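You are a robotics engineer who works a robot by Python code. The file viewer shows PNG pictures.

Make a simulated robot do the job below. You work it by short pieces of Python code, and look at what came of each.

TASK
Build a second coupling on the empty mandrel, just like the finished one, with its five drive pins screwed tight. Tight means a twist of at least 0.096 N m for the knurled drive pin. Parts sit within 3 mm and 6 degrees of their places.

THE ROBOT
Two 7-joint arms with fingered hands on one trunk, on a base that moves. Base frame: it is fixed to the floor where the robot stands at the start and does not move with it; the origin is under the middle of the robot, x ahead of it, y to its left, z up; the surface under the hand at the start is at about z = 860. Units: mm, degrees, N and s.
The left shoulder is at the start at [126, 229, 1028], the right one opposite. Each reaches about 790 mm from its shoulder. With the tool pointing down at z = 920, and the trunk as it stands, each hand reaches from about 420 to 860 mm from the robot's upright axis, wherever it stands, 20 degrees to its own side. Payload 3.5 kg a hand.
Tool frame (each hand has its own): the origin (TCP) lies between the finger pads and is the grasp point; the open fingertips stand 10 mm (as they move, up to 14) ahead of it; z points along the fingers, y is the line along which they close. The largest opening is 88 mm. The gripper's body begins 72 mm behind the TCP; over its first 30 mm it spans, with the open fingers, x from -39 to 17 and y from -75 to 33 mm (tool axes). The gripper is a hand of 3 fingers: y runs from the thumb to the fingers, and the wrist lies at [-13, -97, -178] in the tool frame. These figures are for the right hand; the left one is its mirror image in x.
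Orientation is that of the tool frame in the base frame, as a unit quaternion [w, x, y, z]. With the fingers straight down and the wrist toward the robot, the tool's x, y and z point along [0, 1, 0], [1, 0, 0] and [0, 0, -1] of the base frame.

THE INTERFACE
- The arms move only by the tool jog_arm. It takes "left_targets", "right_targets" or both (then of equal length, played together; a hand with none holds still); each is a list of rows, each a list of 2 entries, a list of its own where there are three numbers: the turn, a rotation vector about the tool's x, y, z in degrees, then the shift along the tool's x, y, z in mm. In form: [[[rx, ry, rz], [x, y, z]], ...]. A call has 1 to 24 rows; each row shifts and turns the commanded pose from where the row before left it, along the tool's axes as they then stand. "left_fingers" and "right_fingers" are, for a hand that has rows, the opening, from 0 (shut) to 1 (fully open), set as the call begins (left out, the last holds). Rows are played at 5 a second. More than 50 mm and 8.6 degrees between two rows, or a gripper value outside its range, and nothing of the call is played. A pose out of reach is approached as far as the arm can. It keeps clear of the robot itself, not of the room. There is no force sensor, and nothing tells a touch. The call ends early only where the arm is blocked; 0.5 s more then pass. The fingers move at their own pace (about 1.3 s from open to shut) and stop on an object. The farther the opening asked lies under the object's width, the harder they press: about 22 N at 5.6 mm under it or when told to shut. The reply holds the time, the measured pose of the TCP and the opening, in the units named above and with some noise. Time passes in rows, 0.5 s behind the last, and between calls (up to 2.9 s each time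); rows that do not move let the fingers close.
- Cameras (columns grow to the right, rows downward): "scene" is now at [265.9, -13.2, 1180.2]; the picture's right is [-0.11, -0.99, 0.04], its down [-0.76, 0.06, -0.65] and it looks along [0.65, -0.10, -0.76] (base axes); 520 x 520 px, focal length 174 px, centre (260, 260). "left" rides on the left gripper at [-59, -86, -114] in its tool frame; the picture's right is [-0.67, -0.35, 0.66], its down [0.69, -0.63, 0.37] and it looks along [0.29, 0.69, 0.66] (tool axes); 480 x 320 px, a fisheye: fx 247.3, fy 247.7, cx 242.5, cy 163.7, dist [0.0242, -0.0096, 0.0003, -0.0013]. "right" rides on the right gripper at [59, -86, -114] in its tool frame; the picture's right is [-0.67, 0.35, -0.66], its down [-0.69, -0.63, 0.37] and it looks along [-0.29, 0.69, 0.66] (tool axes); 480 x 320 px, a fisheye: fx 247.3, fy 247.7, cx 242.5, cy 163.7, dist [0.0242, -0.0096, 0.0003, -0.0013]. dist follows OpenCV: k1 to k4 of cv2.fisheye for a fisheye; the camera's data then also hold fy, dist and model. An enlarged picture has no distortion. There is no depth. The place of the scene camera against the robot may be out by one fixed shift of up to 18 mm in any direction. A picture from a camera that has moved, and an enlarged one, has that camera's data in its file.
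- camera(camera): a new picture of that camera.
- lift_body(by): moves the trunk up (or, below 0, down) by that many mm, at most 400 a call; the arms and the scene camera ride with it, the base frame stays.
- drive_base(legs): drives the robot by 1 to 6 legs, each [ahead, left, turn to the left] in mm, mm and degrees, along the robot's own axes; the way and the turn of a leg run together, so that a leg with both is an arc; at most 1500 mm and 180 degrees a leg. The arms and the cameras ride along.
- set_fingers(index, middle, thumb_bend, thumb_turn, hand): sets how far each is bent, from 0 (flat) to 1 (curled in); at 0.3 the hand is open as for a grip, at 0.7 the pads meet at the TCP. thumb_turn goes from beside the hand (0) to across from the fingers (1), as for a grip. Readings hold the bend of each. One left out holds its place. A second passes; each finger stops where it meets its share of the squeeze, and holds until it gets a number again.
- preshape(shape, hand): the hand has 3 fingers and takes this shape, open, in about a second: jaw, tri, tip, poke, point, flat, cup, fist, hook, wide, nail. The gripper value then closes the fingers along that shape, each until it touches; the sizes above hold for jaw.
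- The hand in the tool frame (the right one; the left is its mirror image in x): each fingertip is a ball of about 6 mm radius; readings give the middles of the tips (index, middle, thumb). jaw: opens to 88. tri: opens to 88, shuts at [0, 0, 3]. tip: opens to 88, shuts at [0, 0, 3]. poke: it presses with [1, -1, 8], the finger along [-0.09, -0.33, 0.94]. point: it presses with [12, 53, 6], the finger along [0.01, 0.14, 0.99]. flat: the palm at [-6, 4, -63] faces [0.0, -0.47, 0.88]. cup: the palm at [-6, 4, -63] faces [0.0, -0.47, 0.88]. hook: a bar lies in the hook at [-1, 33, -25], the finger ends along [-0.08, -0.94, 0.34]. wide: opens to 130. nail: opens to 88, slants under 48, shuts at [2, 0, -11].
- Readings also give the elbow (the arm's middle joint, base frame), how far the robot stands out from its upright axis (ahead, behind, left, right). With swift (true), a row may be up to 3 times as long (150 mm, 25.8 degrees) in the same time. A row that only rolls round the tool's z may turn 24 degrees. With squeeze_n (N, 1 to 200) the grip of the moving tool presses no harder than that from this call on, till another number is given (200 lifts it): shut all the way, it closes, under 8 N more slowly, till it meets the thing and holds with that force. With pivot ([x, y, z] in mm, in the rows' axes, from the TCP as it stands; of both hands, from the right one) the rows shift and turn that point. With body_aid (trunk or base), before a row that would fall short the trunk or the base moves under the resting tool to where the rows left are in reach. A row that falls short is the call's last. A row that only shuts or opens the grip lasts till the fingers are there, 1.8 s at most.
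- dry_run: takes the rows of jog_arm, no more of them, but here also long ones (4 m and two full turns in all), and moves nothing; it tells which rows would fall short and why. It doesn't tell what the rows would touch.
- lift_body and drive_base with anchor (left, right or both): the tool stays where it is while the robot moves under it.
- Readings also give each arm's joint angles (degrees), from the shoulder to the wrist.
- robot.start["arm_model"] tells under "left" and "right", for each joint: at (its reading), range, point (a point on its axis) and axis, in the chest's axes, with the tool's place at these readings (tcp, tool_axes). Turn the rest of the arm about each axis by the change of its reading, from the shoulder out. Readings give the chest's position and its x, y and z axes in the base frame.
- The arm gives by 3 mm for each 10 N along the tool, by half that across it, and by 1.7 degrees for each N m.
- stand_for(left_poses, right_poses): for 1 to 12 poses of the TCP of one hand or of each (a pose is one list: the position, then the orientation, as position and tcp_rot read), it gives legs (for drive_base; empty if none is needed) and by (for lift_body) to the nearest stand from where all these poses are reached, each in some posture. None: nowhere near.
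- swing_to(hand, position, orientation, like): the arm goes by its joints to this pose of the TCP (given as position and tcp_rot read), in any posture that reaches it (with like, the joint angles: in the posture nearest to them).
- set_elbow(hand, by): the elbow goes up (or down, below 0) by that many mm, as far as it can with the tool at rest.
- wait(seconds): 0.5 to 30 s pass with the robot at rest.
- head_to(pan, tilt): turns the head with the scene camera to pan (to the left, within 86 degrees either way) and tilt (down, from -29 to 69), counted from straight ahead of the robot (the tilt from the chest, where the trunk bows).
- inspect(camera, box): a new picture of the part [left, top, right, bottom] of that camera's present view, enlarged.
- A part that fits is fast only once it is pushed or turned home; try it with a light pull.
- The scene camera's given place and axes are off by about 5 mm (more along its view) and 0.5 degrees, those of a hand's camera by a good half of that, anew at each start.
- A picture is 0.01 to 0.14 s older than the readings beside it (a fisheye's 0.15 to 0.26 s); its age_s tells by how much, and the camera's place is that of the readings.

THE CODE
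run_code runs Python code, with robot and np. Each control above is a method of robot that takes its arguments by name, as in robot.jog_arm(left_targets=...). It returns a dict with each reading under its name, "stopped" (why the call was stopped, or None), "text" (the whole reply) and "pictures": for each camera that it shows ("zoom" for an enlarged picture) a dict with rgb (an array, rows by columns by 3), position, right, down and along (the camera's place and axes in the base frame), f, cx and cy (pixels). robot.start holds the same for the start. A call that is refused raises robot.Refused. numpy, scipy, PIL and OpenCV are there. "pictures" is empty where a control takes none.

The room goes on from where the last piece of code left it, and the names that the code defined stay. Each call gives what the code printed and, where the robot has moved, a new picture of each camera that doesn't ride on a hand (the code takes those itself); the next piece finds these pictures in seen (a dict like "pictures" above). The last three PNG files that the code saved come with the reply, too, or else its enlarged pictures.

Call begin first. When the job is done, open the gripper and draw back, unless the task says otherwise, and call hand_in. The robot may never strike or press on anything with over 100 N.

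Request:
begin()

```text
The code runs in /workdir/runs/start0.
clock: 0.0
left_position: [503.7, 110.2, 1215.3]
left_tcp_rot: [0.0, 0.707, 0.707, -0.001]
left_gripper_width: 87.6
left_shape: jaw
left_bend: [0.3, 0.3, 0.3, 0.97]
left_fingertips: [[-5.3, 49.4, 2.6], [8.9, 50.0, 2.7], [0.3, -50.3, 1.0]]
left_joint angles: [153.2, 61.1, -76.1, 85.0, 145.4, -127.4, 103.7]
left_elbow: [304.2, 344.2, 1241.8]
right_position: [366.6, -287.3, 1153.4]
right_tcp_rot: [0.002, 0.707, 0.707, 0.001]
right_gripper_width: 87.4
right_shape: jaw
right_bend: [0.3, 0.3, 0.3, 0.97]
right_fingertips: [[4.7, 49.1, 2.3], [-8.7, 49.5, 3.5], [-0.2, -49.8, 1.9]]
right_joint angles: [62.8, 146.8, -1.5, 114.6, 164.2, -90.5, 57.3]
right_elbow: [34.6, -424.1, 1220.4]
trunk travel left (down, up): [-100.0, 355.0]
robot x, y, heading: [-1.5, 2.0, -0.0]
stands out: [568.0, 241.0, 413.0, 503.0]
chest position: [71.3, 0.1, 1008.5]
chest axes: [[0.9451, 0.0002, -0.3267], [0.0, 1.0, 0.0006], [0.3267, -0.0005, 0.9451]]
head pan, tilt: [-6.6, 30.3]
at 0 s; pictures: scene
```

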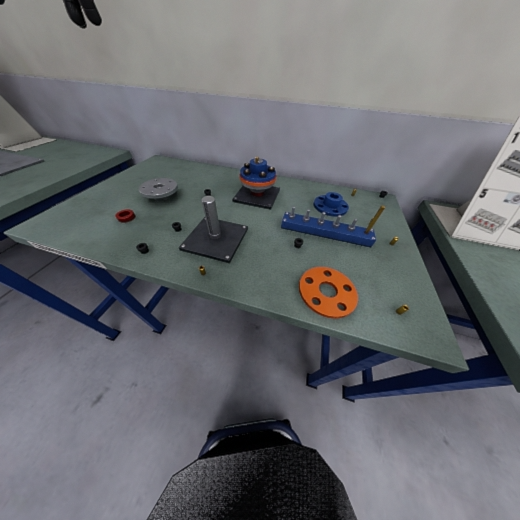

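```python
import json
print({k:v for k,v in robot.start.items() if k not in ('pictures','text')})
p=robot.start['pictures']['scene']
print({k:v for k,v in p.items() if k!='rgb'})
r=robot.inspect(camera='scene',box=[215,140,305,230])
r=robot.inspect(camera='scene',box=[270,170,420,320])
r=robot.inspect(camera='scene',box=[105,150,255,300])
print(r['text'])
```

```text
{'stopped': None, 'clock': 0.0, 'left_position': [503.7, 110.2, 1215.3], 'left_tcp_rot': [0.0, 0.707, 0.707, -0.001], 'left_gripper_width': 87.6, 'left_shape': 'jaw', 'left_bend': [0.3, 0.3, 0.3, 0.97], 'left_fingertips': [[-5.3, 49.4, 2.6], [8.9, 50.0, 2.7], [0.3, -50.3, 1.0]], 'left_joint angles': [153.2, 61.1, -76.1, 85.0, 145.4, -127.4, 103.7], 'left_elbow': [304.2, 344.2, 1241.8], 'right_position': [366.6, -287.3, 1153.4], 'right_tcp_rot': [0.002, 0.707, 0.707, 0.001], 'right_gripper_width': 87.4, 'right_shape': 'jaw', 'right_bend': [0.3, 0.3, 0.3, 0.97], 'right_fingertips': [[4.7, 49.1, 2.3], [-8.7, 49.5, 3.5], [-0.2, -49.8, 1.9]], 'right_joint angles': [62.8, 146.8, -1.5, 114.6, 164.2, -90.5, 57.3], 'right_elbow': [34.6, -424.1, 1220.4], 'trunk travel left (down, up)': [-100.0, 355.0], 'robot x, y, heading': [-1.5, 2.0, -0.0], 'stands out': [568.0, 241.0, 413.0, 503.0], 'chest position': [71.3, 0.1, 1008.5], 'chest axes': [[0.9451, 0.0002, -0.3267], [0.0, 1.0, 0.0006], [0.3267, -0.0005, 0.9451]], 'head pan, tilt': [-6.6, 30.3], 'arm_model': {'left': {'at': [153.19, 61.12, -76.12, 84.96, 145.4, -127.37, 103.66], 'range': [[-66.0, 170.0], [-23.0, 147.0], [-147.0, 147.0], [2.0, 144.0], [-164.0, 164.0], [-164.0, 164.0], [-172.0, 172.0]], 'point': [[36.4, 173.6, 0.3], [45.3, 229.8, 36.3], [74.4, 272.6, 110.4], [144.8, 347.0, 296.8], [164.5, 286.7, 368.8], [187.0, 124.9, 474.1], [232.7, 124.9, 443.5]], 'axis':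 [[0.0008, -0.9555, -0.295], [-0.8939, -0.1329, 0.428], [-0.3222, -0.4733, -0.8199], [0.9426, -0.0799, -0.3243], [-0.1159, 0.8324, -0.542], [-0.8838, 0.2036, -0.4212], [-0.831, 0.0003, 0.5563]], 'slides': [False, False, False, False, False, False, False], 'tcp': [337.0, 112.1, 338.1], 'tool_axes': [[-0.0004, 1.0, -0.0012], [0.9444, 0.0008, 0.3288], [0.3288, -0.001, -0.9444]]}, 'right': {'at': [62.75, 146.82, -1.49, 114.59, 164.17, -90.45, 57.32], 'range': [[-66.0, 170.0], [-23.0, 147.0], [-147.0, 147.0], [2.0, 144.0], [-164.0, 164.0], [-164.0, 164.0], [-172.0, 172.0]], 'point': [[36.3, -172.4, 0.5], [54.0, -236.6, 10.9], [2.6, -295.3, 56.5], [-103.7, -425.1, 187.4], [-51.9, -394.1, 262.0], [77.6, -298.4, 370.8], [123.5, -298.6, 340.4]], 'axis': [[-0.0012, -0.9552, 0.296], [-0.4551, -0.2631, -0.8507], [-0.5688, -0.6491, 0.505], [-0.673, 0.7204, 0.1678], [0.6666, 0.4923, 0.5597], [0.8184, -0.4693, 0.3318], [0.8333, -0.0036, -0.5529]], 'slides': [False, False, False, False, False, False, False], 'tcp': [228.2, -286.5, 235.4], 'tool_axes': [[0.003, 1.0, -0.002], [0.943, -0.0021, 0.3328], [0.3328, -0.0029, -0.943]]}}}
{'position': array([ 265.9,  -13.2, 1180.2]), 'right': array([-0.1088, -0.9934,  0.037 ]), 'down': array([-0.7561,  0.0585, -0.6519]), 'along': array([ 0.6454, -0.0989, -0.7574]), 'f': 174.3, 'cx': 260.0, 'cy': 260.0, 'age_s': 0.044}
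3.47 times; it has an f, cx and cy of its own
at 0 s; pictures: 002_zoom.png, 003_zoom.png, 004_zoom.png
```

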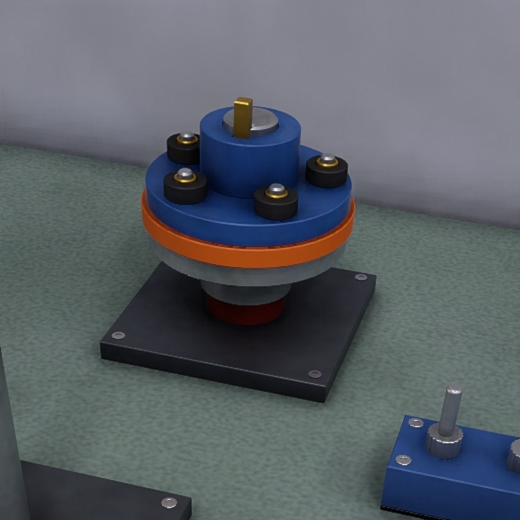

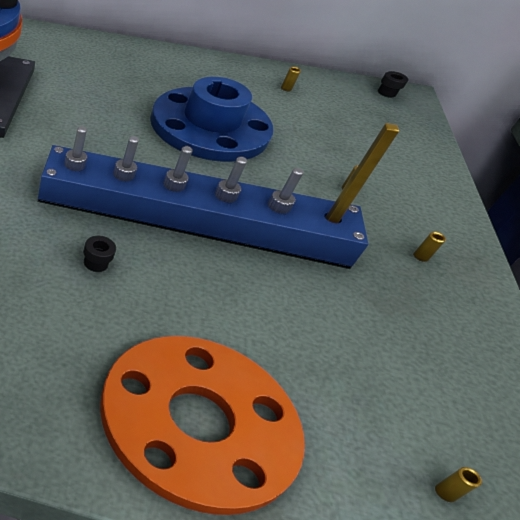

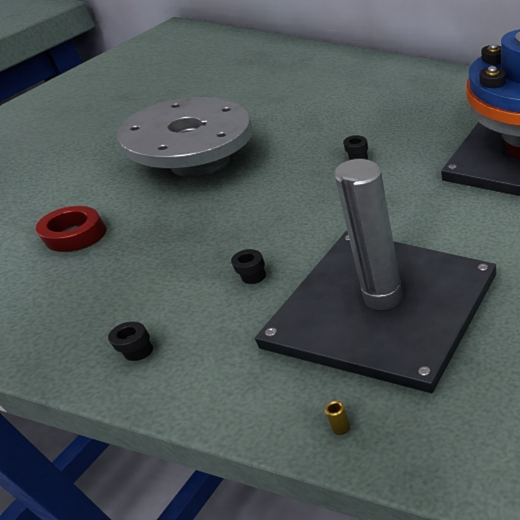

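```python
import time,os
print(os.getcwd(), os.listdir('.'))
r=robot.inspect(camera='scene',box=[430,110,520,260])
r=robot.inspect(camera='scene',box=[170,180,260,270])
r=robot.inspect(camera='scene',box=[275,170,395,260])
print({k:v for k,v in r['pictures']['zoom'].items() if k!='rgb'})
```

```text
/workdir/runs/start0 ['now.json', '.link', '.new', '.mark', '.shown', 'printed.txt', 'pics']
{'position': array([ 265.9,  -13.2, 1180.2]), 'right': array([-0.1088, -0.9934,  0.037 ]), 'down': array([-0.7561,  0.0585, -0.6519]), 'along': array([ 0.6454, -0.0989, -0.7574]), 'f': 755.3, 'cx': -65.0, 'cy': 455.0, 'age_s': 0.044}
at 0 s; pictures: 005_zoom.png, 006_zoom.png, 007_zoom.png
```

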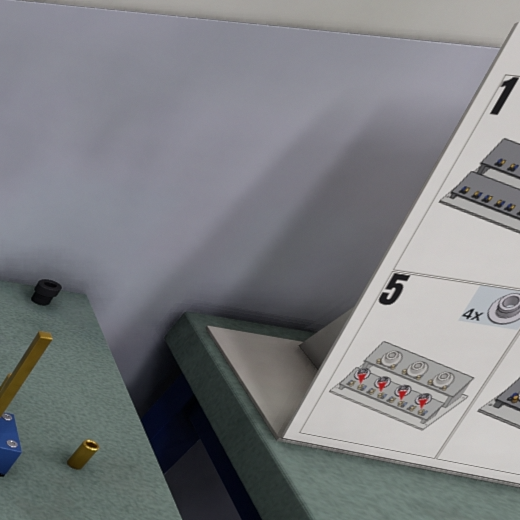

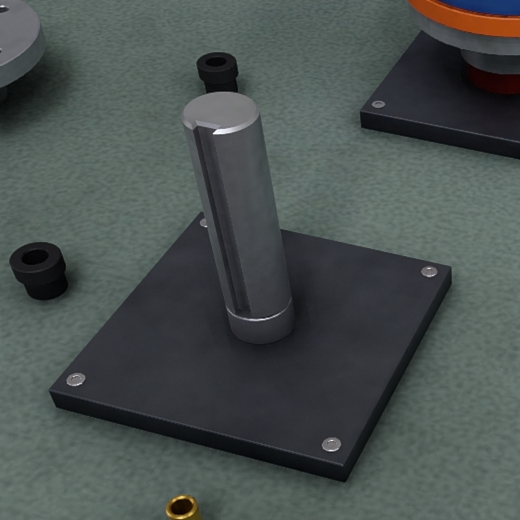

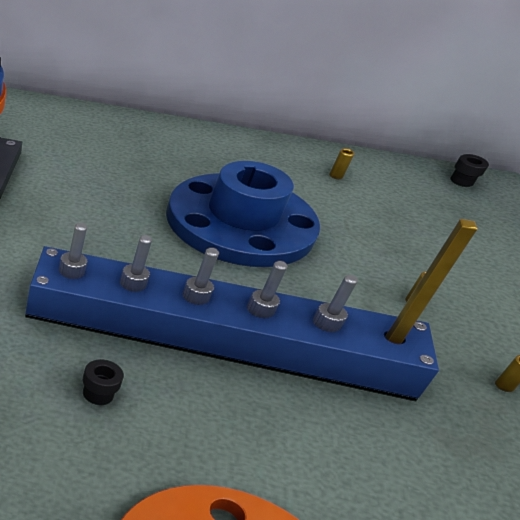

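```python
import numpy as np, cv2
from scipy.spatial.transform import Rotation as Rot
from PIL import Image, ImageDraw
np.set_printoptions(precision=2,suppress=True,linewidth=150)
def ray(p,u,v):
    if p.get('model') or p.get('dist') is not None:
        K=np.array([[p['f'],0,p['cx']],[0,p.get('fy',p['f']),p['cy']],[0,0,1.]])
        x,y=cv2.fisheye.undistortPoints(np.array([[[u,v]]],float),K,np.array(p['dist'],float))[0,0]
    else:
        x=(u-p['cx'])/p['f'];y=(v-p['cy'])/p['f']
    d=np.array(p['right'])*x+np.array(p['down'])*y+np.array(p['along'])
    return np.array(p['position'],float),d/np.linalg.norm(d)
def onz(p,u,v,z):
    o,d=ray(p,u,v); return o+d*(z-o[2])/d[2]
p=robot.start['pictures']['scene']
for n,(u,v) in dict(mandrel=(214,238),fin=(257,197),red=(125,217),gray=(159,197),blue=(331,207),orange=(329,293),rackL=(282,228),rackR=(372,247),b1=(143,250),b2=(177,229),b3=(208,195),b4=(298,246),b5=(383,197),s1=(203,273),s2=(353,196),s3=(393,243),s4=(401,312),tabFL=(5,232),tabFR=(468,368),tabBL=(157,153),tabBR=(396,195)).items():
    print(n,onz(p,u,v,860))
```

```text
mandrel [625.68  59.68 860.  ]
fin [830.14 -76.3  860.  ]
red [735.11 322.8  860.  ]
gray [844.59 255.35 860.  ]
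blue [ 754.93 -320.01  860.  ]
orange [ 435.64 -191.04  860.  ]
rackL [ 655.62 -132.08  860.  ]
rackR [ 561.27 -359.85  860.  ]
b1 [593.4 229.5 860. ]
b2 [669.96 163.52 860.  ]
b3 [850.93  93.86 860.  ]
b4 [ 579.41 -160.29  860.  ]
b5 [ 809.78 -543.61  860.  ]
s1 [510.35  76.95 860.  ]
s2 [ 821.73 -431.16  860.  ]
s3 [ 571.93 -428.19  860.  ]
s4 [ 381.14 -320.59  860.  ]
tabFL [685.42 596.13 860.  ]
tabFR [ 279.39 -370.93  860.  ]
tabBL [1257.44  368.79  860.  ]
tabBR [ 821.62 -604.12  860.  ]
at 0 s; pictures: none, as the robot has not moved
```

```python
def save(rgb,name):
    Image.fromarray(np.asarray(rgb).astype(np.uint8)).save(name)
r=robot.camera(camera='left'); pl=r['pictures']['left']; save(cv2.resize(pl['rgb'],None,fx=2,fy=2,interpolation=cv2.INTER_CUBIC),'l.png')
print({k:v for k,v in pl.items() if k!='rgb'})
r=robot.camera(camera='right'); pr=r['pictures']['right']; save(cv2.resize(pr['rgb'],None,fx=2,fy=2,interpolation=cv2.INTER_CUBIC),'r.png')
print({k:v for k,v in pr.items() if k!='rgb'})
print(r.keys()); print(r['text'])
print([m for m in dir(robot) if not m.startswith('_')])
```

```text
{'position': array([ 418.5,   52.2, 1330.6]), 'right': array([-0.35, -0.67, -0.66]), 'down': array([-0.63,  0.68, -0.37]), 'along': array([ 0.69,  0.29, -0.66]), 'f': 247.3, 'cx': 242.5, 'cy': 163.7, 'fy': 247.7, 'dist': array([ 0.02, -0.01,  0.  , -0.  ]), 'model': 'fisheye', 'age_s': 0.201}
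{'position': array([ 280.6, -228.2, 1269.2]), 'right': array([ 0.35, -0.67,  0.66]), 'down': array([-0.63, -0.69, -0.37]), 'along': array([ 0.7 , -0.29, -0.66]), 'f': 247.3, 'cx': 242.5, 'cy': 163.7, 'fy': 247.7, 'dist': array([ 0.02, -0.01,  0.  , -0.  ]), 'model': 'fisheye', 'age_s': 0.218}
dict_keys(['stopped', 'text', 'taken', 'pictures'])
taken
['Refused', 'start']
at 0 s; pictures: l.png, r.png
```

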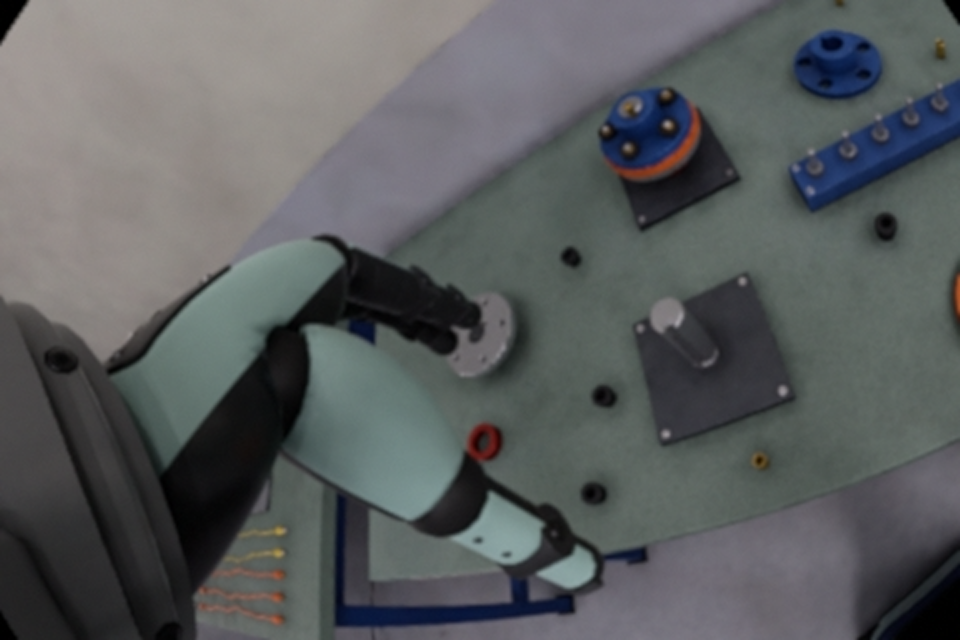

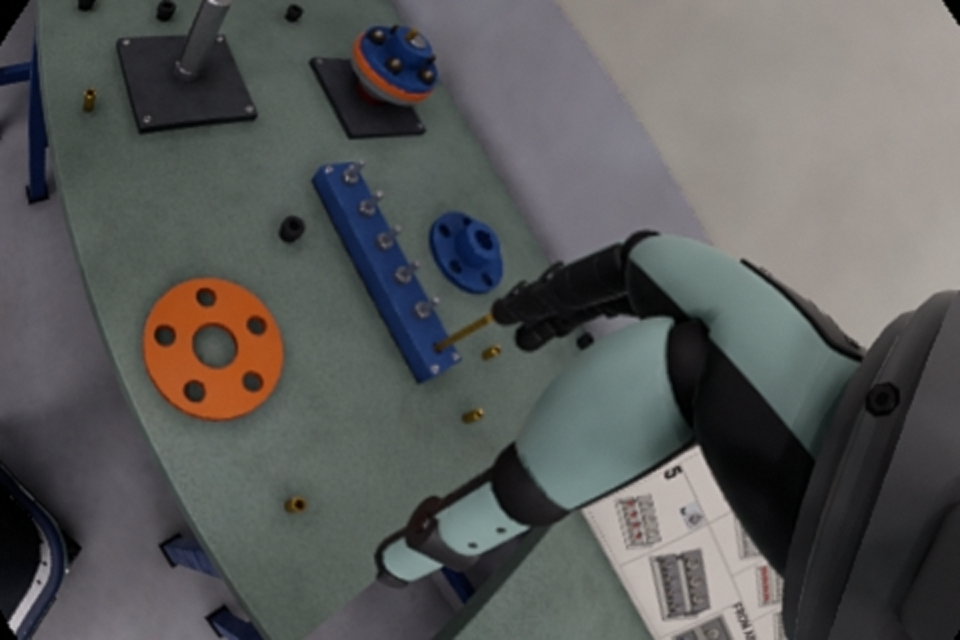

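```python
AM=robot.start['arm_model']
S=dict(robot.start)
def upd(r):
    for k,v in r.items():
        if k not in('pictures','text'): S[k]=v
    return r
def q2R(q): return Rot.from_quat([q[1],q[2],q[3],q[0]]).as_matrix()
def R2q(R):
    q=Rot.from_matrix(R).as_quat(); return [float(q[3]),float(q[0]),float(q[1]),float(q[2])]
R0=np.array([[0,1,0],[1,0,0],[0,0,-1.]]).T
def Rz(a): return Rot.from_euler('z',a,degrees=True).as_matrix()
def Ry(a): return Rot.from_euler('y',a,degrees=True).as_matrix()
def Rx(a): return Rot.from_euler('x',a,degrees=True).as_matrix()
def RY(yaw): return Rz(yaw)@R0
def pose(h): return np.array(S[h+'_position'],float), q2R(S[h+'_tcp_rot'])
def fk_chest(h,q,full=False):
    m=AM[h]; R=np.eye(3); t=np.zeros(3); pts=[];axs=[]
    for i in range(7):
        a=np.array(m['axis'][i]);a=a/np.linalg.norm(a); p=np.array(m['point'][i])
        pts.append(R@p+t);axs.append(R@a)
        Ri=Rot.from_rotvec(a*np.radians(q[i]-m['at'][i])).as_matrix()
        t=R@(p-Ri@p)+t; R=R@Ri
    P=R@np.array(m['tcp'])+t; RR=R@np.array(m['tool_axes']).T
    if full: return P,RR,np.array(pts),np.array(axs)
    return P,RR
def chest(): return np.array(S['chest position']),np.array(S['chest axes']).T
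def fk(h,q,ch=None):
    c,C=ch or chest(); P,R=fk_chest(h,q); return c+C@P,C@R
for h in('left','right'): print(fk(h,S[h+'_joint angles']))
for shp in ['tri','tip','nail','jaw']:
    r=upd(robot.preshape(shape=shp,hand='right'))
    print(shp,r['right_gripper_width'],r['right_bend'],r['right_fingertips'])
    for f in [0.6,0.4,0.25,0.15,0.05,0.0]:
        r=upd(robot.jog_arm(right_targets=[[[0,0,0],[0,0,0]]],right_fingers=f))
        print('  ',f,r['right_gripper_width'],r['right_bend'],r['right_fingertips'],r['right_position'],r['clock'])
print(r['text']); print(r['pictures'].keys())
```

```text
(array([ 500.06,  111.9 , 1218.  ]), array([[-0.,  1.,  0.],
       [ 1.,  0.,  0.],
       [ 0.,  0., -1.]]))
(array([ 363.67, -286.49, 1156.27]), array([[ 0.  ,  1.  ,  0.01],
       [ 1.  , -0.  , -0.  ],
       [-0.  ,  0.01, -1.  ]]))
tri 86.5 [0.31, 0.3, 0.3, 0.97] [[6.9, 48.8, 1.6], [-6.8, 49.9, 3.3], [-0.2, -49.8, 1.9]]
   0.6 53.3 [0.46, 0.46, 0.46, 1.0] [[7.3, 31.8, 4.5], [-7.6, 32.1, 3.4], [-0.3, -32.4, 2.6]] [367.1, -287.5, 1155.2] 2.9
   0.4 34.1 [0.55, 0.55, 0.55, 1.0] [[7.1, 23.2, 2.7], [-7.4, 21.9, 3.3], [-0.1, -21.6, 2.1]] [367.1, -287.5, 1155.2] 4.2
   0.25 19.3 [0.6, 0.61, 0.61, 1.0] [[8.1, 17.1, 3.3], [-8.2, 16.0, 4.3], [-0.4, -17.4, 2.3]] [367.1, -287.5, 1155.2] 5.7
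   0.15 12.9 [0.67, 0.67, 0.65, 1.0] [[6.1, 11.0, 1.7], [-6.1, 10.7, 2.1], [-0.2, -6.6, 1.6]] [367.1, -287.5, 1155.2] 6.8
   0.05 4.1 [0.68, 0.69, 0.68, 1.0] [[8.1, 7.7, 2.7], [-6.9, 6.3, 2.2], [-0.1, -7.3, 1.6]] [367.1, -287.5, 1155.2] 7.7
   0.0 0.0 [0.71, 0.72, 0.7, 1.0] [[7.9, 2.6, 2.7], [-10.2, -0.5, 2.1], [0.0, 1.3, 1.2]] [367.1, -287.5, 1155.2] 8.6
tip 78.5 [0.33, 0.92, 0.32, 0.98] [[0.6, 47.1, 2.6], [-8.0, -5.4, -37.9], [1.5, -44.8, 3.0]]
   0.6 52.3 [0.46, 0.93, 0.46, 1.0] [[0.6, 32.8, 3.6], [-8.7, -3.7, -40.2], [0.7, -32.2, 3.3]] [367.1, -287.5, 1155.2] 10.8
   0.4 32.3 [0.56, 0.93, 0.55, 1.0] [[0.8, 20.8, 2.8], [-7.3, -2.7, -40.3], [0.2, -22.3, 2.6]] [367.1, -287.5, 1155.2] 12.2
   0.25 17.7 [0.6, 0.93, 0.62, 1.0] [[-0.5, 15.5, 4.2], [-7.3, -2.7, -40.3], [-0.3, -15.3, 3.4]] [367.1, -287.5, 1155.2] 13.4
   0.15 12.5 [0.7, 0.93, 0.65, 1.0] [[0.6, 7.7, 1.0], [-7.3, -2.7, -40.3], [0.3, -8.3, 1.2]] [367.1, -287.5, 1155.2] 14.3
   0.05 4.9 [0.71, 0.94, 0.68, 1.0] [[0.7, 4.7, 1.7], [-7.1, -3.1, -41.3], [-0.6, -5.9, 0.6]] [367.1, -287.5, 1155.2] 15.4
   0.0 0.0 [0.7, 0.94, 0.7, 1.0] [[1.8, 2.6, 4.3], [-7.1, -3.1, -41.3], [-0.7, -2.1, 2.1]] [367.1, -287.5, 1155.2] 16.1
nail 78.8 [0.33, 0.93, 0.35, 1.0] [[-0.4, 46.1, 3.4], [-8.4, -3.5, -40.3], [-2.0, -44.2, 2.4]]
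   0.6 54.4 [0.6, 0.94, 0.35, 1.0] [[1.0, 23.2, -6.7], [-6.7, -3.0, -40.6], [1.0, -24.8, -7.5]] [367.1, -287.5, 1155.2] 18.8
   0.4 35.4 [0.64, 0.93, 0.42, 1.0] [[1.0, 23.2, -11.4], [-6.9, -3.1, -39.6], [0.3, -23.6, -12.0]] [367.1, -287.5, 1155.2] 20.2
   0.25 21.9 [0.71, 0.93, 0.5, 1.0] [[1.3, 17.1, -11.1], [-6.9, -3.1, -39.6], [0.6, -17.0, -12.3]] [367.1, -287.5, 1155.2] 21.5
   0.15 12.7 [0.73, 0.93, 0.5, 1.0] [[2.3, 11.8, -11.7], [-7.1, -3.3, -38.5], [1.8, -13.3, -12.5]] [367.1, -287.5, 1155.2] 22.8
   0.05 4.4 [0.75, 0.93, 0.51, 1.0] [[3.8, 7.5, -10.8], [-7.2, -2.8, -39.8], [1.9, -8.1, -11.6]] [367.1, -287.5, 1155.2] 24.1
   0.0 0.0 [0.76, 0.95, 0.56, 1.0] [[3.5, 4.2, -9.9], [-6.9, -2.8, -42.4], [1.6, -4.0, -12.6]] [367.1, -287.5, 1155.2] 25.0
jaw 76.9 [0.34, 0.38, 0.34, 0.99] [[3.3, 44.4, 3.0], [-9.4, 41.5, 4.1], [-0.3, -45.9, 2.2]]
   0.6 48.6 [0.48, 0.47, 0.47, 1.0] [[4.9, 30.3, 4.0], [-8.6, 31.9, 3.2], [0.0, -29.2, 3.6]] [367.1, -287.5, 1155.2] 27.1
   0.4 34.9 [0.54, 0.54, 0.54, 1.0] [[4.5, 22.9, 2.5], [-9.4, 22.9, 3.1], [-0.3, -23.6, 2.5]] [367.1, -287.5, 1155.2] 28.2
   0.25 21.1 [0.61, 0.6, 0.6, 1.0] [[4.7, 15.1, 2.8], [-8.8, 16.8, 3.7], [-0.5, -17.0, 2.2]] [367.1, -287.5, 1155.2] 29.3
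   0.15 15.2 [0.69, 0.65, 0.65, 1.0] [[4.9, 8.9, 1.8], [-9.1, 11.6, 2.3], [-0.4, -7.7, 1.2]] [367.1, -287.5, 1155.2] 30.2
   0.05 3.0 [0.67, 0.67, 0.68, 1.0] [[5.1, 8.3, 3.6], [-9.0, 8.9, 3.5], [0.8, -7.7, 2.7]] [367.1, -287.5, 1155.2] 31.1
   0.0 0.1 [0.7, 0.71, 0.7, 1.0] [[5.3, 1.4, 3.1], [-8.7, 1.9, 3.0], [-0.8, -5.1, 1.9]] [367.1, -287.5, 1155.2] 31.8
clock: 31.8
left_position: [503.5, 110.2, 1215.5]
left_tcp_rot: [0.0, 0.707, 0.707, -0.001]
left_gripper_width: 87.6
left_shape: jaw
left_bend: [0.3, 0.3, 0.3, 0.97]
left_fingertips: [[-5.3, 49.4, 2.6], [8.9, 50.0, 2.7], [0.3, -50.3, 1.0]]
left_joint angles: [153.2, 61.1, -76.2, 84.9, 145.5, -127.4, 103.7]
left_elbow: [304.8, 345.9, 1245.1]
right_position: [367.1, -287.5, 1155.2]
right_tcp_rot: [0.001, 0.707, 0.707, 0.0]
right_gripper_width: 0.1
right_shape: jaw
right_bend: [0.7, 0.71, 0.7, 1.0]
right_fingertips: [[5.3, 1.4, 3.1], [-8.7, 1.9, 3.0], [-0.8, -5.1, 1.9]]
right_joint angles: [62.7, 146.9, -1.4, 114.6, 164.4, -90.6, 57.4]
right_elbow: [32.9, -423.1, 1220.0]
right joints allow a turn about the tool's z of: [40.0, -20.0]
trunk travel left (down, up): [-100.0, 355.0]
robot x, y, heading: [-1.5, 2.0, -0.0]
stands out: [568.0, 241.0, 413.0, 502.0]
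chest position: [71.3, 0.1, 1008.5]
chest axes: [[0.9451, 0.0002, -0.3267], [0.0, 1.0, 0.0006], [0.3267, -0.0005, 0.9451]]
head pan, tilt: [-6.6, 30.3]
dict_keys([])
at 32 s; pictures: scene
```

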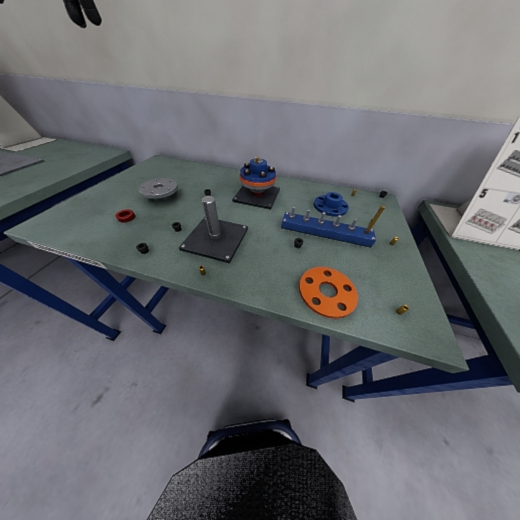

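```python
r=upd(robot.jog_arm(right_targets=[[[0,0,0],[0,0,0]]],right_fingers=0.6))
r=robot.inspect(camera='scene',box=[20,210,110,300])
from scipy.optimize import least_squares
def ik(h,P,R,q0,ch=None,margin=3,iters=80):
    c,C=ch or chest(); Pc=C.T@(np.array(P)-c); Rc=C.T@R
    lo=np.array(AM[h]['range'])[:,0]+margin; hi=np.array(AM[h]['range'])[:,1]-margin
    q=np.clip(np.array(q0,float),lo,hi)
    for it in range(iters):
        p,r_,pts,axs=fk_chest(h,q,True)
        e=np.r_[Pc-p,200*Rot.from_matrix(Rc@r_.T).as_rotvec()]
        if np.linalg.norm(e)<0.3: return q,np.linalg.norm(e)
        J=np.vstack([np.cross(axs,p-pts).T,200*axs.T])
        act=np.ones(7,bool)
        for k in range(3):
            Ja=J*act
            dq=np.degrees(Ja.T@np.linalg.solve(Ja@Ja.T+100*np.eye(6),e))
            bad=((q<=lo+1e-6)&(dq<0))|((q>=hi-1e-6)&(dq>0))
            if not bad.any(): break
            act&=~bad
        m=np.abs(dq).max()
        if m>15: dq*=15/m
        q=np.clip(q+dq,lo,hi)
    return q,np.linalg.norm(e)
t=time.time()
for h,P in [('right',[550,-100,950]),('right',[550,0,950]),('right',[650,-100,950]),('right',[450,-200,950]),('right',[650,-250,950])]:
    q,e=ik(h,P,RY(0),S[h+'_joint angles'])
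    out=[]
    for sg in(1,-1):
        qq=q.copy();y=0
        while abs(y)<180:
            q2,e2=ik(h,P,RY(y+10*sg),qq,iters=30)
            if e2>1:break
            qq=q2;y+=10*sg
        out.append(y)
    print(P,q,e,out)
print(time.time()-t)
```

```text
[550, -100, 950] [-56.71 144.    97.5  110.77 100.5  -86.82 102.28] 50.56697791283761 [0, 0]
[550, 0, 950] [-40.42 144.    80.57 111.78  97.34 -71.73 109.75] 139.7021224427862 [0, 0]
[650, -100, 950] [-61.04 144.    97.02  94.24  93.7  -74.92  88.22] 111.55280257796105 [0, 0]
[450, -200, 950] [ 13.75 144.    23.73 135.19 111.43 -52.99  90.51] 0.21076141533913498 [90, -40]
[650, -250, 950] [-58.95 144.    90.    84.1  105.39 -73.8   64.92] 0.9672690666489823 [30, 0]
0.98592209815979
at 33 s; pictures: scene, 040_zoom.png
```

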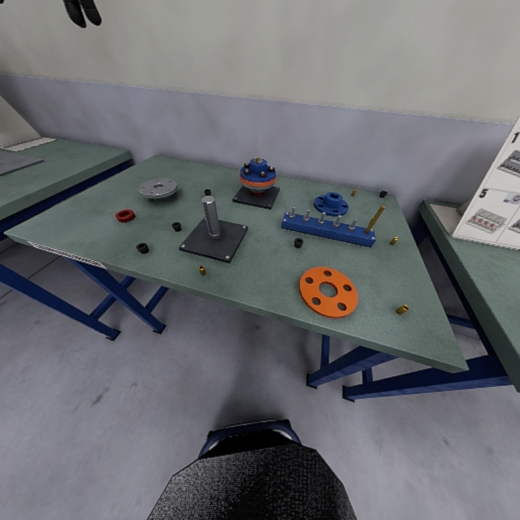

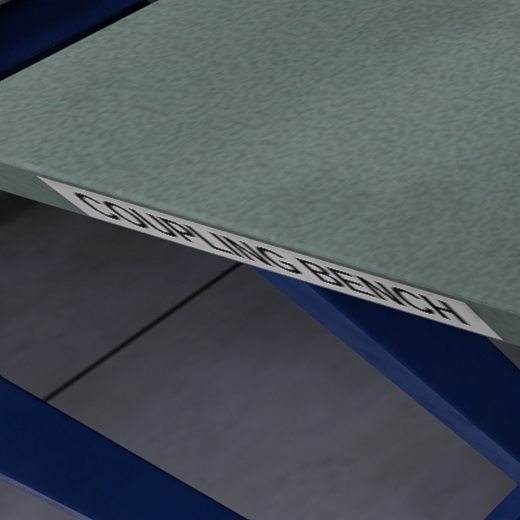

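```python
rng=np.random.default_rng(0)
def sols(h,P,R,ch=None,n=30):
    lo=np.array(AM[h]['range'])[:,0]; hi=np.array(AM[h]['range'])[:,1]
    out=[]
    for i in range(n):
        q,e=ik(h,P,R,rng.uniform(lo,hi),ch=ch,iters=60)
        if e<1: out.append(q)
    return out
def elbow(h,q,ch=None):
    c,C=ch or chest(); return c+C@fk_chest(h,q,True)[2][3]
def yawrange(h,P,q,y0=0,ch=None):
    out=[]
    for sg in(1,-1):
        qq=q.copy();y=y0
        while abs(y-y0)<200:
            q2,e2=ik(h,P,RY(y+10*sg),qq,ch=ch,iters=25)
            if e2>1 or np.abs(q2-qq).max()>35:break
            qq=q2;y+=10*sg
        out.append(y)
    return out
c,C=chest()
for dz in(0,200):
    ch=(c+[0,0,dz],C)
    for P in([550,-150,950],):
        for q in sols('right',P,RY(10),ch,n=16):
            print(dz,P,q.round(),elbow('right',q,ch).round(),yawrange('right',P,q,10,ch))
```

```text
0 [550, -150, 950] [  97.   70.  -51.  119. -141.  105. -152.] [ 353. -436. 1050.] [30, -190]
0 [550, -150, 950] [ 105.   73.  -62.  119. -134.   96. -147.] [ 343. -439. 1079.] [30, -190]
0 [550, -150, 950] [ -36.  144.   71.  110. -109.   66. -137.] [ 286. -407. 1169.] [30, 10]
0 [550, -150, 950] [ 167.   63. -142.  118.  104.  -42.   79.] [ 275. -362. 1255.] [110, -80]
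0 [550, -150, 950] [-36. 144.  71. 110. 107. -66.  79.] [ 286. -407. 1169.] [70, 10]
0 [550, -150, 950] [ 135.   76.  -99.  119. -119.   73. -134.] [ 313. -426. 1161.] [30, -190]
0 [550, -150, 950] [  78.   47.  -19.  117.  114. -148.  107.] [ 386. -377.  931.] [110, -80]
200 [550, -150, 950] [  42.    6.   -1.  119.   51. -129.   52.] [ 259. -240.  928.] [150, -80]
200 [550, -150, 950] [  44.  -13.   11.  119.   35. -127.   31.] [ 245. -150.  936.] [160, -80]
200 [550, -150, 950] [ 133.   56. -136.  120.   50.  -45.  125.] [ 379. -349. 1346.] [210, -70]
200 [550, -150, 950] [ 44. -13.  12. 119. 124. 127. 120.] [ 244. -147.  937.] [90, -70]
200 [550, -150, 950] [  44.   25.  -14.  119.   62. -122.   68.] [ 281. -330.  958.] [160, -80]
200 [550, -150, 950] [ 138.   50. -144.  120. -157.   39.  -67.] [ 380. -320. 1366.] [180, -190]
200 [550, -150, 950] [ 138.   50. -144.  120.   43.  -39.  134.] [ 380. -319. 1367.] [210, -70]
at 33 s; pictures: none, as the robot has not moved
```

```python
r=upd(robot.lift_body(by=220)); print(r['text'])
```

```text
clock: 36.3
left_position: [505.2, 110.6, 1433.7]
left_tcp_rot: [-0.002, 0.707, 0.707, -0.003]
left_gripper_width: 87.6
left_shape: jaw
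left_bend: [0.3, 0.3, 0.3, 0.97]
left_fingertips: [[-5.3, 49.4, 2.6], [8.9, 50.0, 2.7], [0.3, -50.3, 1.0]]
left_joint angles: [132.1, 51.9, -80.7, 71.1, 134.8, -111.9, 85.1]
left_elbow: [243.4, 319.7, 1478.1]
right_position: [366.4, -287.3, 1374.4]
right_tcp_rot: [0.002, 0.707, 0.707, 0.0]
right_gripper_width: 53.3
right_shape: jaw
right_bend: [0.46, 0.46, 0.46, 1.0]
right_fingertips: [[5.4, 32.3, 3.5], [-8.7, 31.8, 3.4], [0.0, -32.5, 3.6]]
right_joint angles: [18.8, 143.6, 14.1, 107.4, 154.3, -76.7, 51.6]
right_elbow: [11.6, -414.1, 1489.7]
trunk travel left (down, up): [-320.0, 135.0]
robot x, y, heading: [-1.5, 2.0, -0.0]
stands out: [570.0, 230.0, 386.0, 490.0]
chest position: [-11.1, -1.6, 1243.0]
chest axes: [[0.9986, 0.0001, -0.0533], [0.0, 1.0, 0.0006], [0.0533, -0.0006, 0.9986]]
head pan, tilt: [-6.6, 30.3]
at 36 s; pictures: scene
```

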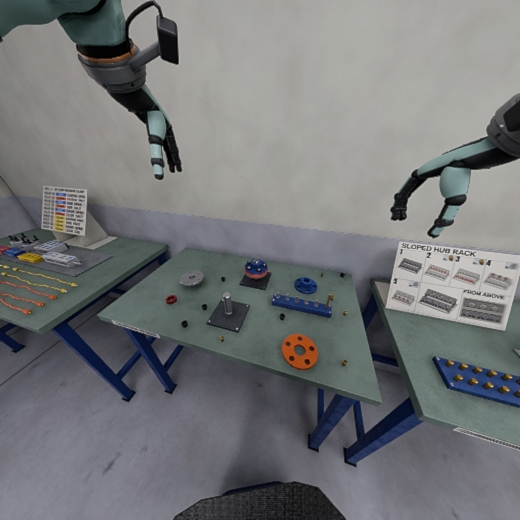

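```python
p=seen['scene']
TH=-22.8
U=np.array([np.cos(np.radians(TH)),np.sin(np.radians(TH)),0]);V=np.array([-U[1],U[0],0])
def uv(P): return np.array([P@U,P@V,P[2]])
for n,(u,v,z) in dict(legFL=(127,398,0),legBL=(171,390,0),legFR=(313,448,0),legR2=(350,461,0),cFL=(97,314,860),cFR=(381,402,860),cBR=(351,272,860),cBL=(185,248,860),base=(252,484,250),man=(228,314,870)).items():
    P=onz(p,u,v,z);print(n,P.round(),uv(P).round())
r=robot.inspect(camera='scene',box=[60,230,400,520])
```

```text
legFL [710. 835.   0.] [ 331. 1045.    0.]
legBL [725. 548.   0.] [456. 786.   0.]
legFR [ 334. -354.    0.] [ 445. -197.    0.]
legR2 [ 263. -540.    0.] [ 452. -396.    0.]
cFL [695. 613. 860.] [403. 834. 860.]
cFR [ 277. -376.  860.] [ 401. -240.  860.]
cBR [ 856. -623.  860.] [1030. -243.  860.]
cBL [1241.  381.  860.] [997. 832. 860.]
base [226.   3. 250.] [208.  91. 250.]
man [625.  61. 870.] [553. 298. 870.]
at 36 s; pictures: 044_zoom.png
```

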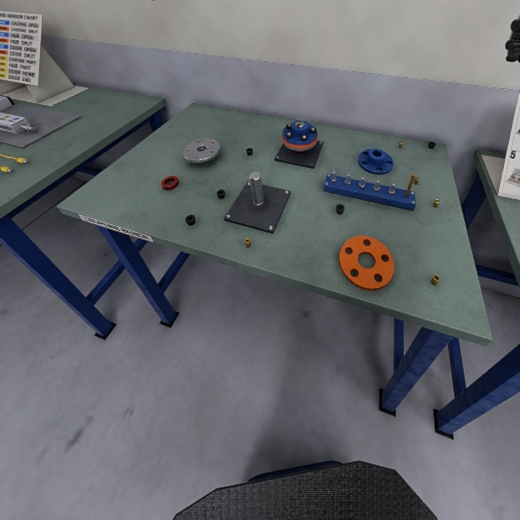

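```python
def base(): return np.array(S['robot x, y, heading'],float)
def drive_uv(u,v,hd=TH,**kw):
    x,y,h=base(); T=u*U+v*V; d=Rz(-h)@(T-np.array([x,y,0]))
    legs=[]
    if abs(hd-h)>1.0:
        legs.append([0,0,float(hd-h)]); d=Rz(-hd)@(T-np.array([x,y,0]))
    legs.append([float(d[0]),float(d[1]),0])
    r=upd(robot.drive_base(legs=legs,**kw)); b=base()
    print('drive',r['stopped'],b,uv(np.array([b[0],b[1],0])))
    return r
r=drive_uv(70,300)
r=upd(robot.head_to(pan=0,tilt=50))
print(r['text'])
c,C=chest()
for h,v in(('right',100),('left',500)):
    P=520*U+v*V+[0,0,1100]
    for q in sols(h,P,RY(TH),n=14): print(h,q.round(),uv(elbow(h,q)).round(),yawrange(h,P,q,TH))
```

```text
drive None [184.6 246.6 -22.7] [ 74.61 298.87   0.  ]
clock: 41.4
left_position: [689.1, 153.6, 1436.1]
left_tcp_rot: [-0.001, 0.833, 0.553, -0.002]
left_gripper_width: 87.6
left_shape: jaw
left_bend: [0.3, 0.3, 0.3, 0.97]
left_fingertips: [[-5.3, 49.4, 2.6], [8.9, 50.0, 2.7], [0.3, -50.3, 1.0]]
left_joint angles: [132.1, 52.1, -80.7, 71.4, 134.8, -111.9, 85.2]
left_elbow: [530.8, 443.9, 1477.9]
right_position: [407.1, -159.4, 1375.9]
right_tcp_rot: [0.003, 0.834, 0.552, -0.001]
right_gripper_width: 53.3
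right_shape: jaw
right_bend: [0.46, 0.46, 0.46, 1.0]
right_fingertips: [[5.4, 32.3, 3.5], [-8.7, 31.8, 3.4], [0.0, -32.5, 3.6]]
right_joint angles: [18.9, 143.6, 14.0, 107.3, 154.4, -76.9, 51.6]
right_elbow: [30.9, -135.3, 1491.6]
trunk travel left (down, up): [-318.0, 136.0]
robot x, y, heading: [184.5, 246.5, -22.7]
stands out: [568.0, 261.0, 387.0, 490.0]
chest position: [170.3, 251.8, 1242.4]
chest axes: [[0.9201, -0.3881, -0.0527], [0.3886, 0.9214, 0.0006], [0.0483, -0.021, 0.9986]]
head pan, tilt: [0.0, 49.9]
right [  44.   43.  -19.  126.   95. -142.  104.] [ 313. -110. 1100.] [97.2, -102.8]
right [  64.   69.  -49.  128.   89. -103.  103.] [ 306. -172. 1237.] [97.2, -102.8]
right [  49.   54.  -28.  127.   93. -126.  103.] [ 311. -144. 1150.] [97.2, -102.8]
right [ 136.   64. -139.  127.   74.  -46.  112.] [ 289.  -87. 1462.] [97.2, -102.8]
right [ -63.  144.   67.  119. -128.   62. -115.] [ 270. -130. 1387.] [7.199999999999999, -22.8]
right [ 138.   63. -141.  127. -130.   44.  -91.] [ 288.  -81. 1468.] [17.2, -222.8]
right [ 43.  40. -17. 126. 160. 145. 169.] [ 313. -101. 1090.] [27.2, -32.8]
right [ 127.   70. -127.  128.   77.  -56.  108.] [ 291. -117. 1431.] [97.2, -102.8]
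left [  63.   69.  -49.  128. -155.  103. -142.] [ 304.  771. 1236.] [177.2, -52.8]
left [-60. 144.  64. 120.  85. -60.  99.] [ 268.  725. 1394.] [-22.8, -92.8]
left [ 116.   75. -113.  128.   80.  -65.  106.] [ 292.  739. 1397.] [57.2, -142.8]
left [ 139.   62. -144.  127. -130.   42.  -89.] [ 286.  673. 1473.] [177.2, -62.8]
left [ 139.   62. -144.  127. -130.   42.  -89.] [ 286.  672. 1474.] [177.2, -62.8]
left [  41.   35.  -12.  126.   99. -155.  107.] [ 313.  677. 1069.] [57.2, -142.8]
left [ 116.   75. -113.  128.   80.  -65.  106.] [ 292.  739. 1397.] [57.2, -142.8]
left [ 135.   66. -138.  127.   74.  -48.  111.] [ 288.  692. 1457.] [57.2, -52.8]
left [ -60.  144.   64.  120. -127.   60. -113.] [ 268.  725. 1394.] [-22.8, -52.8]
at 41 s; pictures: scene
```

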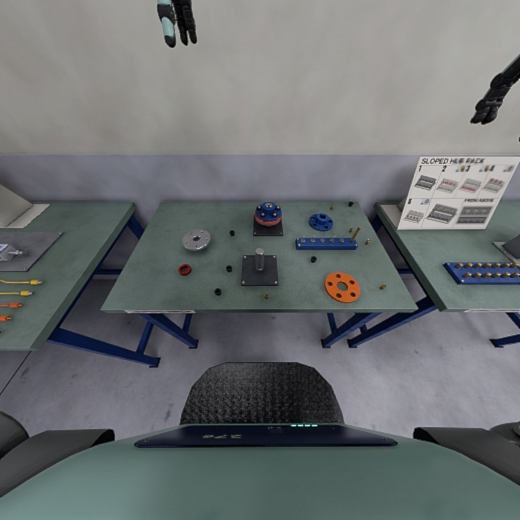

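```python
RT=Rz(TH)
def toB(P): return RT@np.array(P,float)
def toT(P): return RT.T@np.array(P,float)
def poseT(h):
    P,R=pose(h); return RT.T@P, RT.T@R
def swing(h,P,R,like=None):
    kw={} if like is None else dict(like=[float(x) for x in like])
    r=upd(robot.swing_to(hand=h,position=[float(x) for x in toB(P)],orientation=R2q(RT@R),**kw))
    print('swing',r['stopped'],poseT(h)[0],r[h+'_joint angles'],toT(r[h+'_elbow']))
    return r
r=swing('right',[520,80,1120],RY(0),[55,60,-38,127,90,-115,103])
r=swing('left',[520,520,1120],RY(0),[55,60,-38,127,90,-115,103])
print(r['text'])
```

```text
swing None [ 519.96   79.4  1119.1 ] [57.3, 68.2, -37.0, 128.0, 94.9, -110.5, 100.3] [ 297.61 -177.43 1221.6 ]
swing None [ 519.48  520.26 1119.8 ] [56.3, 68.6, -35.4, 127.9, 95.2, -110.3, 99.1] [ 292.94  777.9  1217.4 ]
clock: 46.7
left_position: [680.5, 278.3, 1119.8]
left_tcp_rot: [0.0, 0.834, 0.552, -0.002]
left_gripper_width: 87.6
left_shape: jaw
left_bend: [0.3, 0.3, 0.3, 0.97]
left_fingertips: [[-5.3, 49.4, 2.6], [8.9, 50.0, 2.7], [0.3, -50.3, 1.0]]
left_joint angles: [56.3, 68.6, -35.4, 127.9, 95.2, -110.3, 99.1]
left_elbow: [571.5, 603.6, 1217.4]
right_position: [510.7, -127.4, 1120.9]
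right_tcp_rot: [-0.002, 0.834, 0.552, 0.001]
right_gripper_width: 53.3
right_shape: jaw
right_bend: [0.46, 0.46, 0.46, 1.0]
right_fingertips: [[5.4, 32.3, 3.5], [-8.7, 31.8, 3.4], [0.0, -32.5, 3.6]]
right_joint angles: [57.4, 68.2, -36.6, 127.9, 95.2, -110.6, 100.1]
right_elbow: [204.5, -278.8, 1220.4]
trunk travel left (down, up): [-318.0, 136.0]
robot x, y, heading: [184.5, 246.5, -22.7]
stands out: [512.0, 261.0, 549.0, 547.0]
chest position: [171.1, 251.4, 1241.4]
chest axes: [[0.9201, -0.388, -0.0538], [0.3886, 0.9214, 0.0], [0.0495, -0.0209, 0.9986]]
head pan, tilt: [0.0, 49.9]
at 47 s; pictures: scene
```

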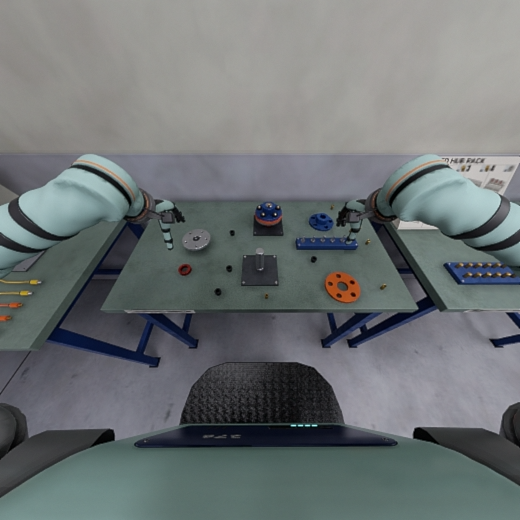

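```python
from scipy.spatial.transform import Slerp
CMD={'right':(np.array([520,80,1120.]),RY(0)),'left':(np.array([520,520,1120.]),RY(0))}
def path_rows(P0,Ra,way):
    rows=[]
    for P,R in way:
        rows.append([[float(x) for x in Rot.from_matrix(Ra.T@R).as_rotvec(degrees=True)],[float(x) for x in Ra.T@(P-P0)]])
        P0,Ra=P,R
    return rows
def interp(P0,Ra,P1,Rb,step=30,astep=7):
    rv=Rot.from_matrix(Ra.T@Rb).as_rotvec(degrees=True)
    n=max(1,int(np.ceil(max(np.linalg.norm(P1-P0)/step,np.linalg.norm(rv)/astep)-1e-9)))
    return [(P0+(P1-P0)*k/n, Ra@Rot.from_rotvec(rv*k/n,degrees=True).as_matrix()) for k in range(1,n+1)]
def err(h):
    P,R=poseT(h); return P-CMD[h][0], Rot.from_matrix(R@CMD[h][1].T).as_rotvec(degrees=True)
def play(h,way,f=None,quiet=False,**kw):
    r=None
    for i in range(0,len(way),24):
        w=way[i:i+24]
        a={h+'_targets':path_rows(*CMD[h],w)}
        if f is not None: a[h+'_fingers']=float(f)
        r=upd(robot.jog_arm(**a,**kw))
        CMD[h]=(w[-1][0].copy(),w[-1][1].copy())
        if r['stopped']:
            print('STOPPED',r['stopped'],r['text'][:400]); CMD[h]=poseT(h); break
    if not quiet:
        e=err(h); print(h,'at',poseT(h)[0],'err',e[0],e[1],'w',r[h+'_gripper_width'])
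    return r
def move(h,P=None,R=None,f=None,step=30,astep=7,quiet=False,**kw):
    P=CMD[h][0] if P is None else np.array(P,float); R=CMD[h][1] if R is None else R
    return play(h,interp(*CMD[h],P,R,step,astep),f,quiet,**kw)
def rel(h,d,**kw): return move(h,CMD[h][0]+np.array(d,float),**kw)
def dry(h,P,R):
    w=interp(*CMD[h],np.array(P,float),R,60,15)[:24]
    r=robot.dry_run(**{h+'_targets':path_rows(*CMD[h],w)}); return r['text']
CAMT={'left':(np.array([-59,-86,-114.]),np.array([[-0.67,-0.35,0.66],[0.69,-0.63,0.37],[0.29,0.69,0.66]]).T),
      'right':(np.array([59,-86,-114.]),np.array([[-0.67,0.35,-0.66],[-0.69,-0.63,0.37],[-0.29,0.69,0.66]]).T)}
def picT(p):
    q=dict(p)
    for k in('position','right','down','along'): q[k]=RT.T@np.array(p[k],float)
    return q
def proj(p,P):
    P=np.atleast_2d(P)-p['position']
    M=np.array([p['right'],p['down'],p['along']]).T
    X=np.linalg.solve(M,P.T).T
    if p.get('model')=='fisheye':
        r_=np.hypot(X[:,0],X[:,1]); th=np.arctan2(r_,X[:,2]); k=p['dist']
        td=th*(1+k[0]*th**2+k[1]*th**4+k[2]*th**6+k[3]*th**8)
        return np.c_[p['cx']+p['f']*td*X[:,0]/r_,p['cy']+p['fy']*td*X[:,1]/r_]
    return np.c_[p['cx']+p['f']*X[:,0]/X[:,2],p['cy']+p.get('fy',p['f'])*X[:,1]/X[:,2]]
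def cam(c): return picT(robot.camera(camera=c)['pictures'][c])
print(dry('right',[660,130,1040],RY(0)))
r=move('right',[660,130,1040],RY(0))
print(r['pictures'].keys())
p=cam('right'); print(proj(p,[795,251,900])); save(cv2.resize(p['rgb'],None,fx=2,fy=2),'r.png')
```

```text
every row is in reach
right fingertips at the last pose, as now bent (base frame): [[690.0, -144.0, 1036.0], [685.0, -157.0, 1037.0], [629.0, -123.0, 1037.0]]
right at [ 658.5   131.99 1040.9 ] err [-1.5   1.99  0.9 ] [ 0.09  0.35 -0.2 ] w 53.3
dict_keys([])
[[145.31  97.  ]]
at 48 s; pictures: scene, r.png
```

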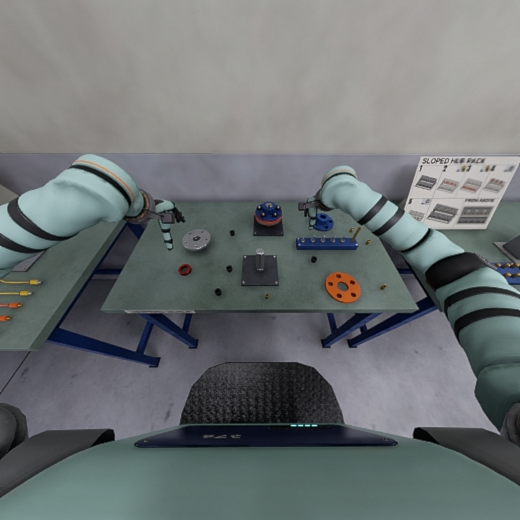

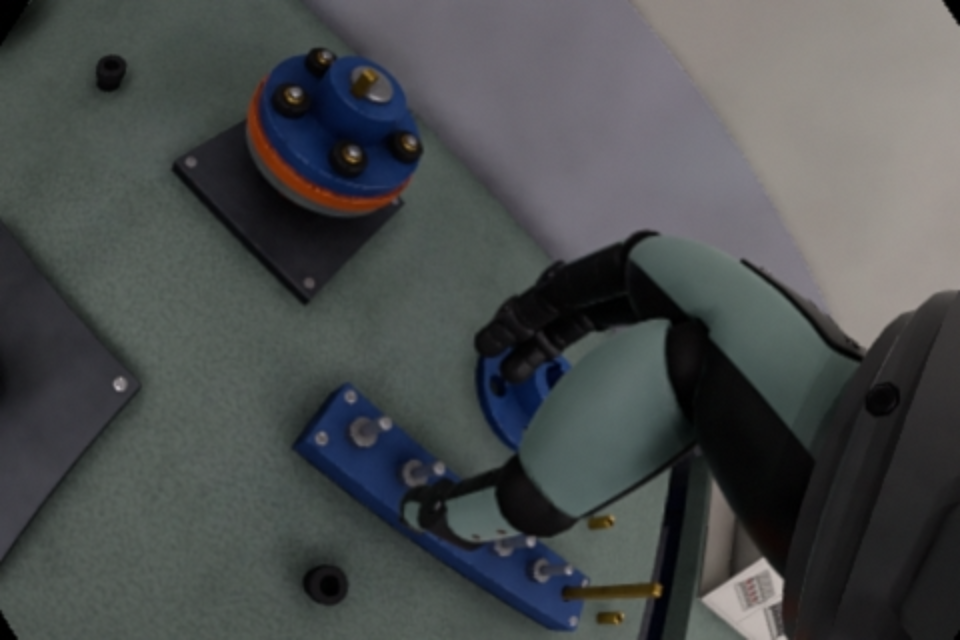

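```python
def campred(c):
    if c=='scene':
        return cam('scene')
    P,R=poseT(c); t,M=CAMT[c]; W=R@M
    return dict(position=P+R@t,right=W[:,0],down=W[:,1],along=W[:,2],f=247.3,fy=247.7,cx=242.5,cy=163.7,dist=[0.0242,-0.0096,0.0003,-0.0013],model='fisheye')
def look(c,P,half=30,px=None):
    p=campred(c); u,v=proj(p,P)[0]
    d=np.linalg.norm(np.array(P)-p['position'])
    hw=px or max(half/d*p['f'],8)
    W,H=(520,520) if c=='scene' else (480,320)
    hx=hw*(1 if c=='scene' else 1.5); hy=hw
    hx=min(hx,W/2);hy=min(hy,H/2)
    u=np.clip(u,hx,W-hx);v=np.clip(v,hy,H-hy)
    r=robot.inspect(camera=c,box=[int(round(u-hx)),int(round(v-hy)),int(round(u+hx)),int(round(v+hy))])
    z=picT(r['pictures']['zoom']); z['cam']=c
    if c!='scene': z['tcp']=poseT(c)
    return z
z=look('right',[795,251,920],70)
print({k:v for k,v in z.items() if k!='rgb'},z['rgb'].shape)
r=robot.inspect(camera='right',box=[120,20,220,120]); z=picT(r['pictures']['zoom'])
print({k:v for k,v in z.items() if k!='rgb'},z['rgb'].shape)
print(r['text'])
```

```text
{'position': array([ 572.38,  190.82, 1156.1 ]), 'right': array([ 0.35, -0.67,  0.65]), 'down': array([-0.63, -0.68, -0.36]), 'along': array([ 0.69, -0.29, -0.66]), 'f': 555.8, 'cx': 507.9, 'cy': 457.9, 'age_s': 0.225, 'cam': 'right', 'tcp': (array([ 658.5 ,  131.99, 1040.9 ]), array([[ 0.  ,  1.  , -0.01],
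       [ 1.  , -0.  ,  0.  ],
       [ 0.  , -0.01, -1.  ]]))} (480, 480, 3)
{'position': array([ 572.38,  190.82, 1156.1 ]), 'right': array([ 0.35, -0.67,  0.65]), 'down': array([-0.63, -0.68, -0.36]), 'along': array([ 0.69, -0.29, -0.66]), 'f': 894.5, 'cx': 554.1, 'cy': 639.5, 'age_s': 0.225} (480, 480, 3)
3.62 times; it has an f, cx and cy of its own
at 48 s; pictures: 055_zoom.png, 056_zoom.png
```

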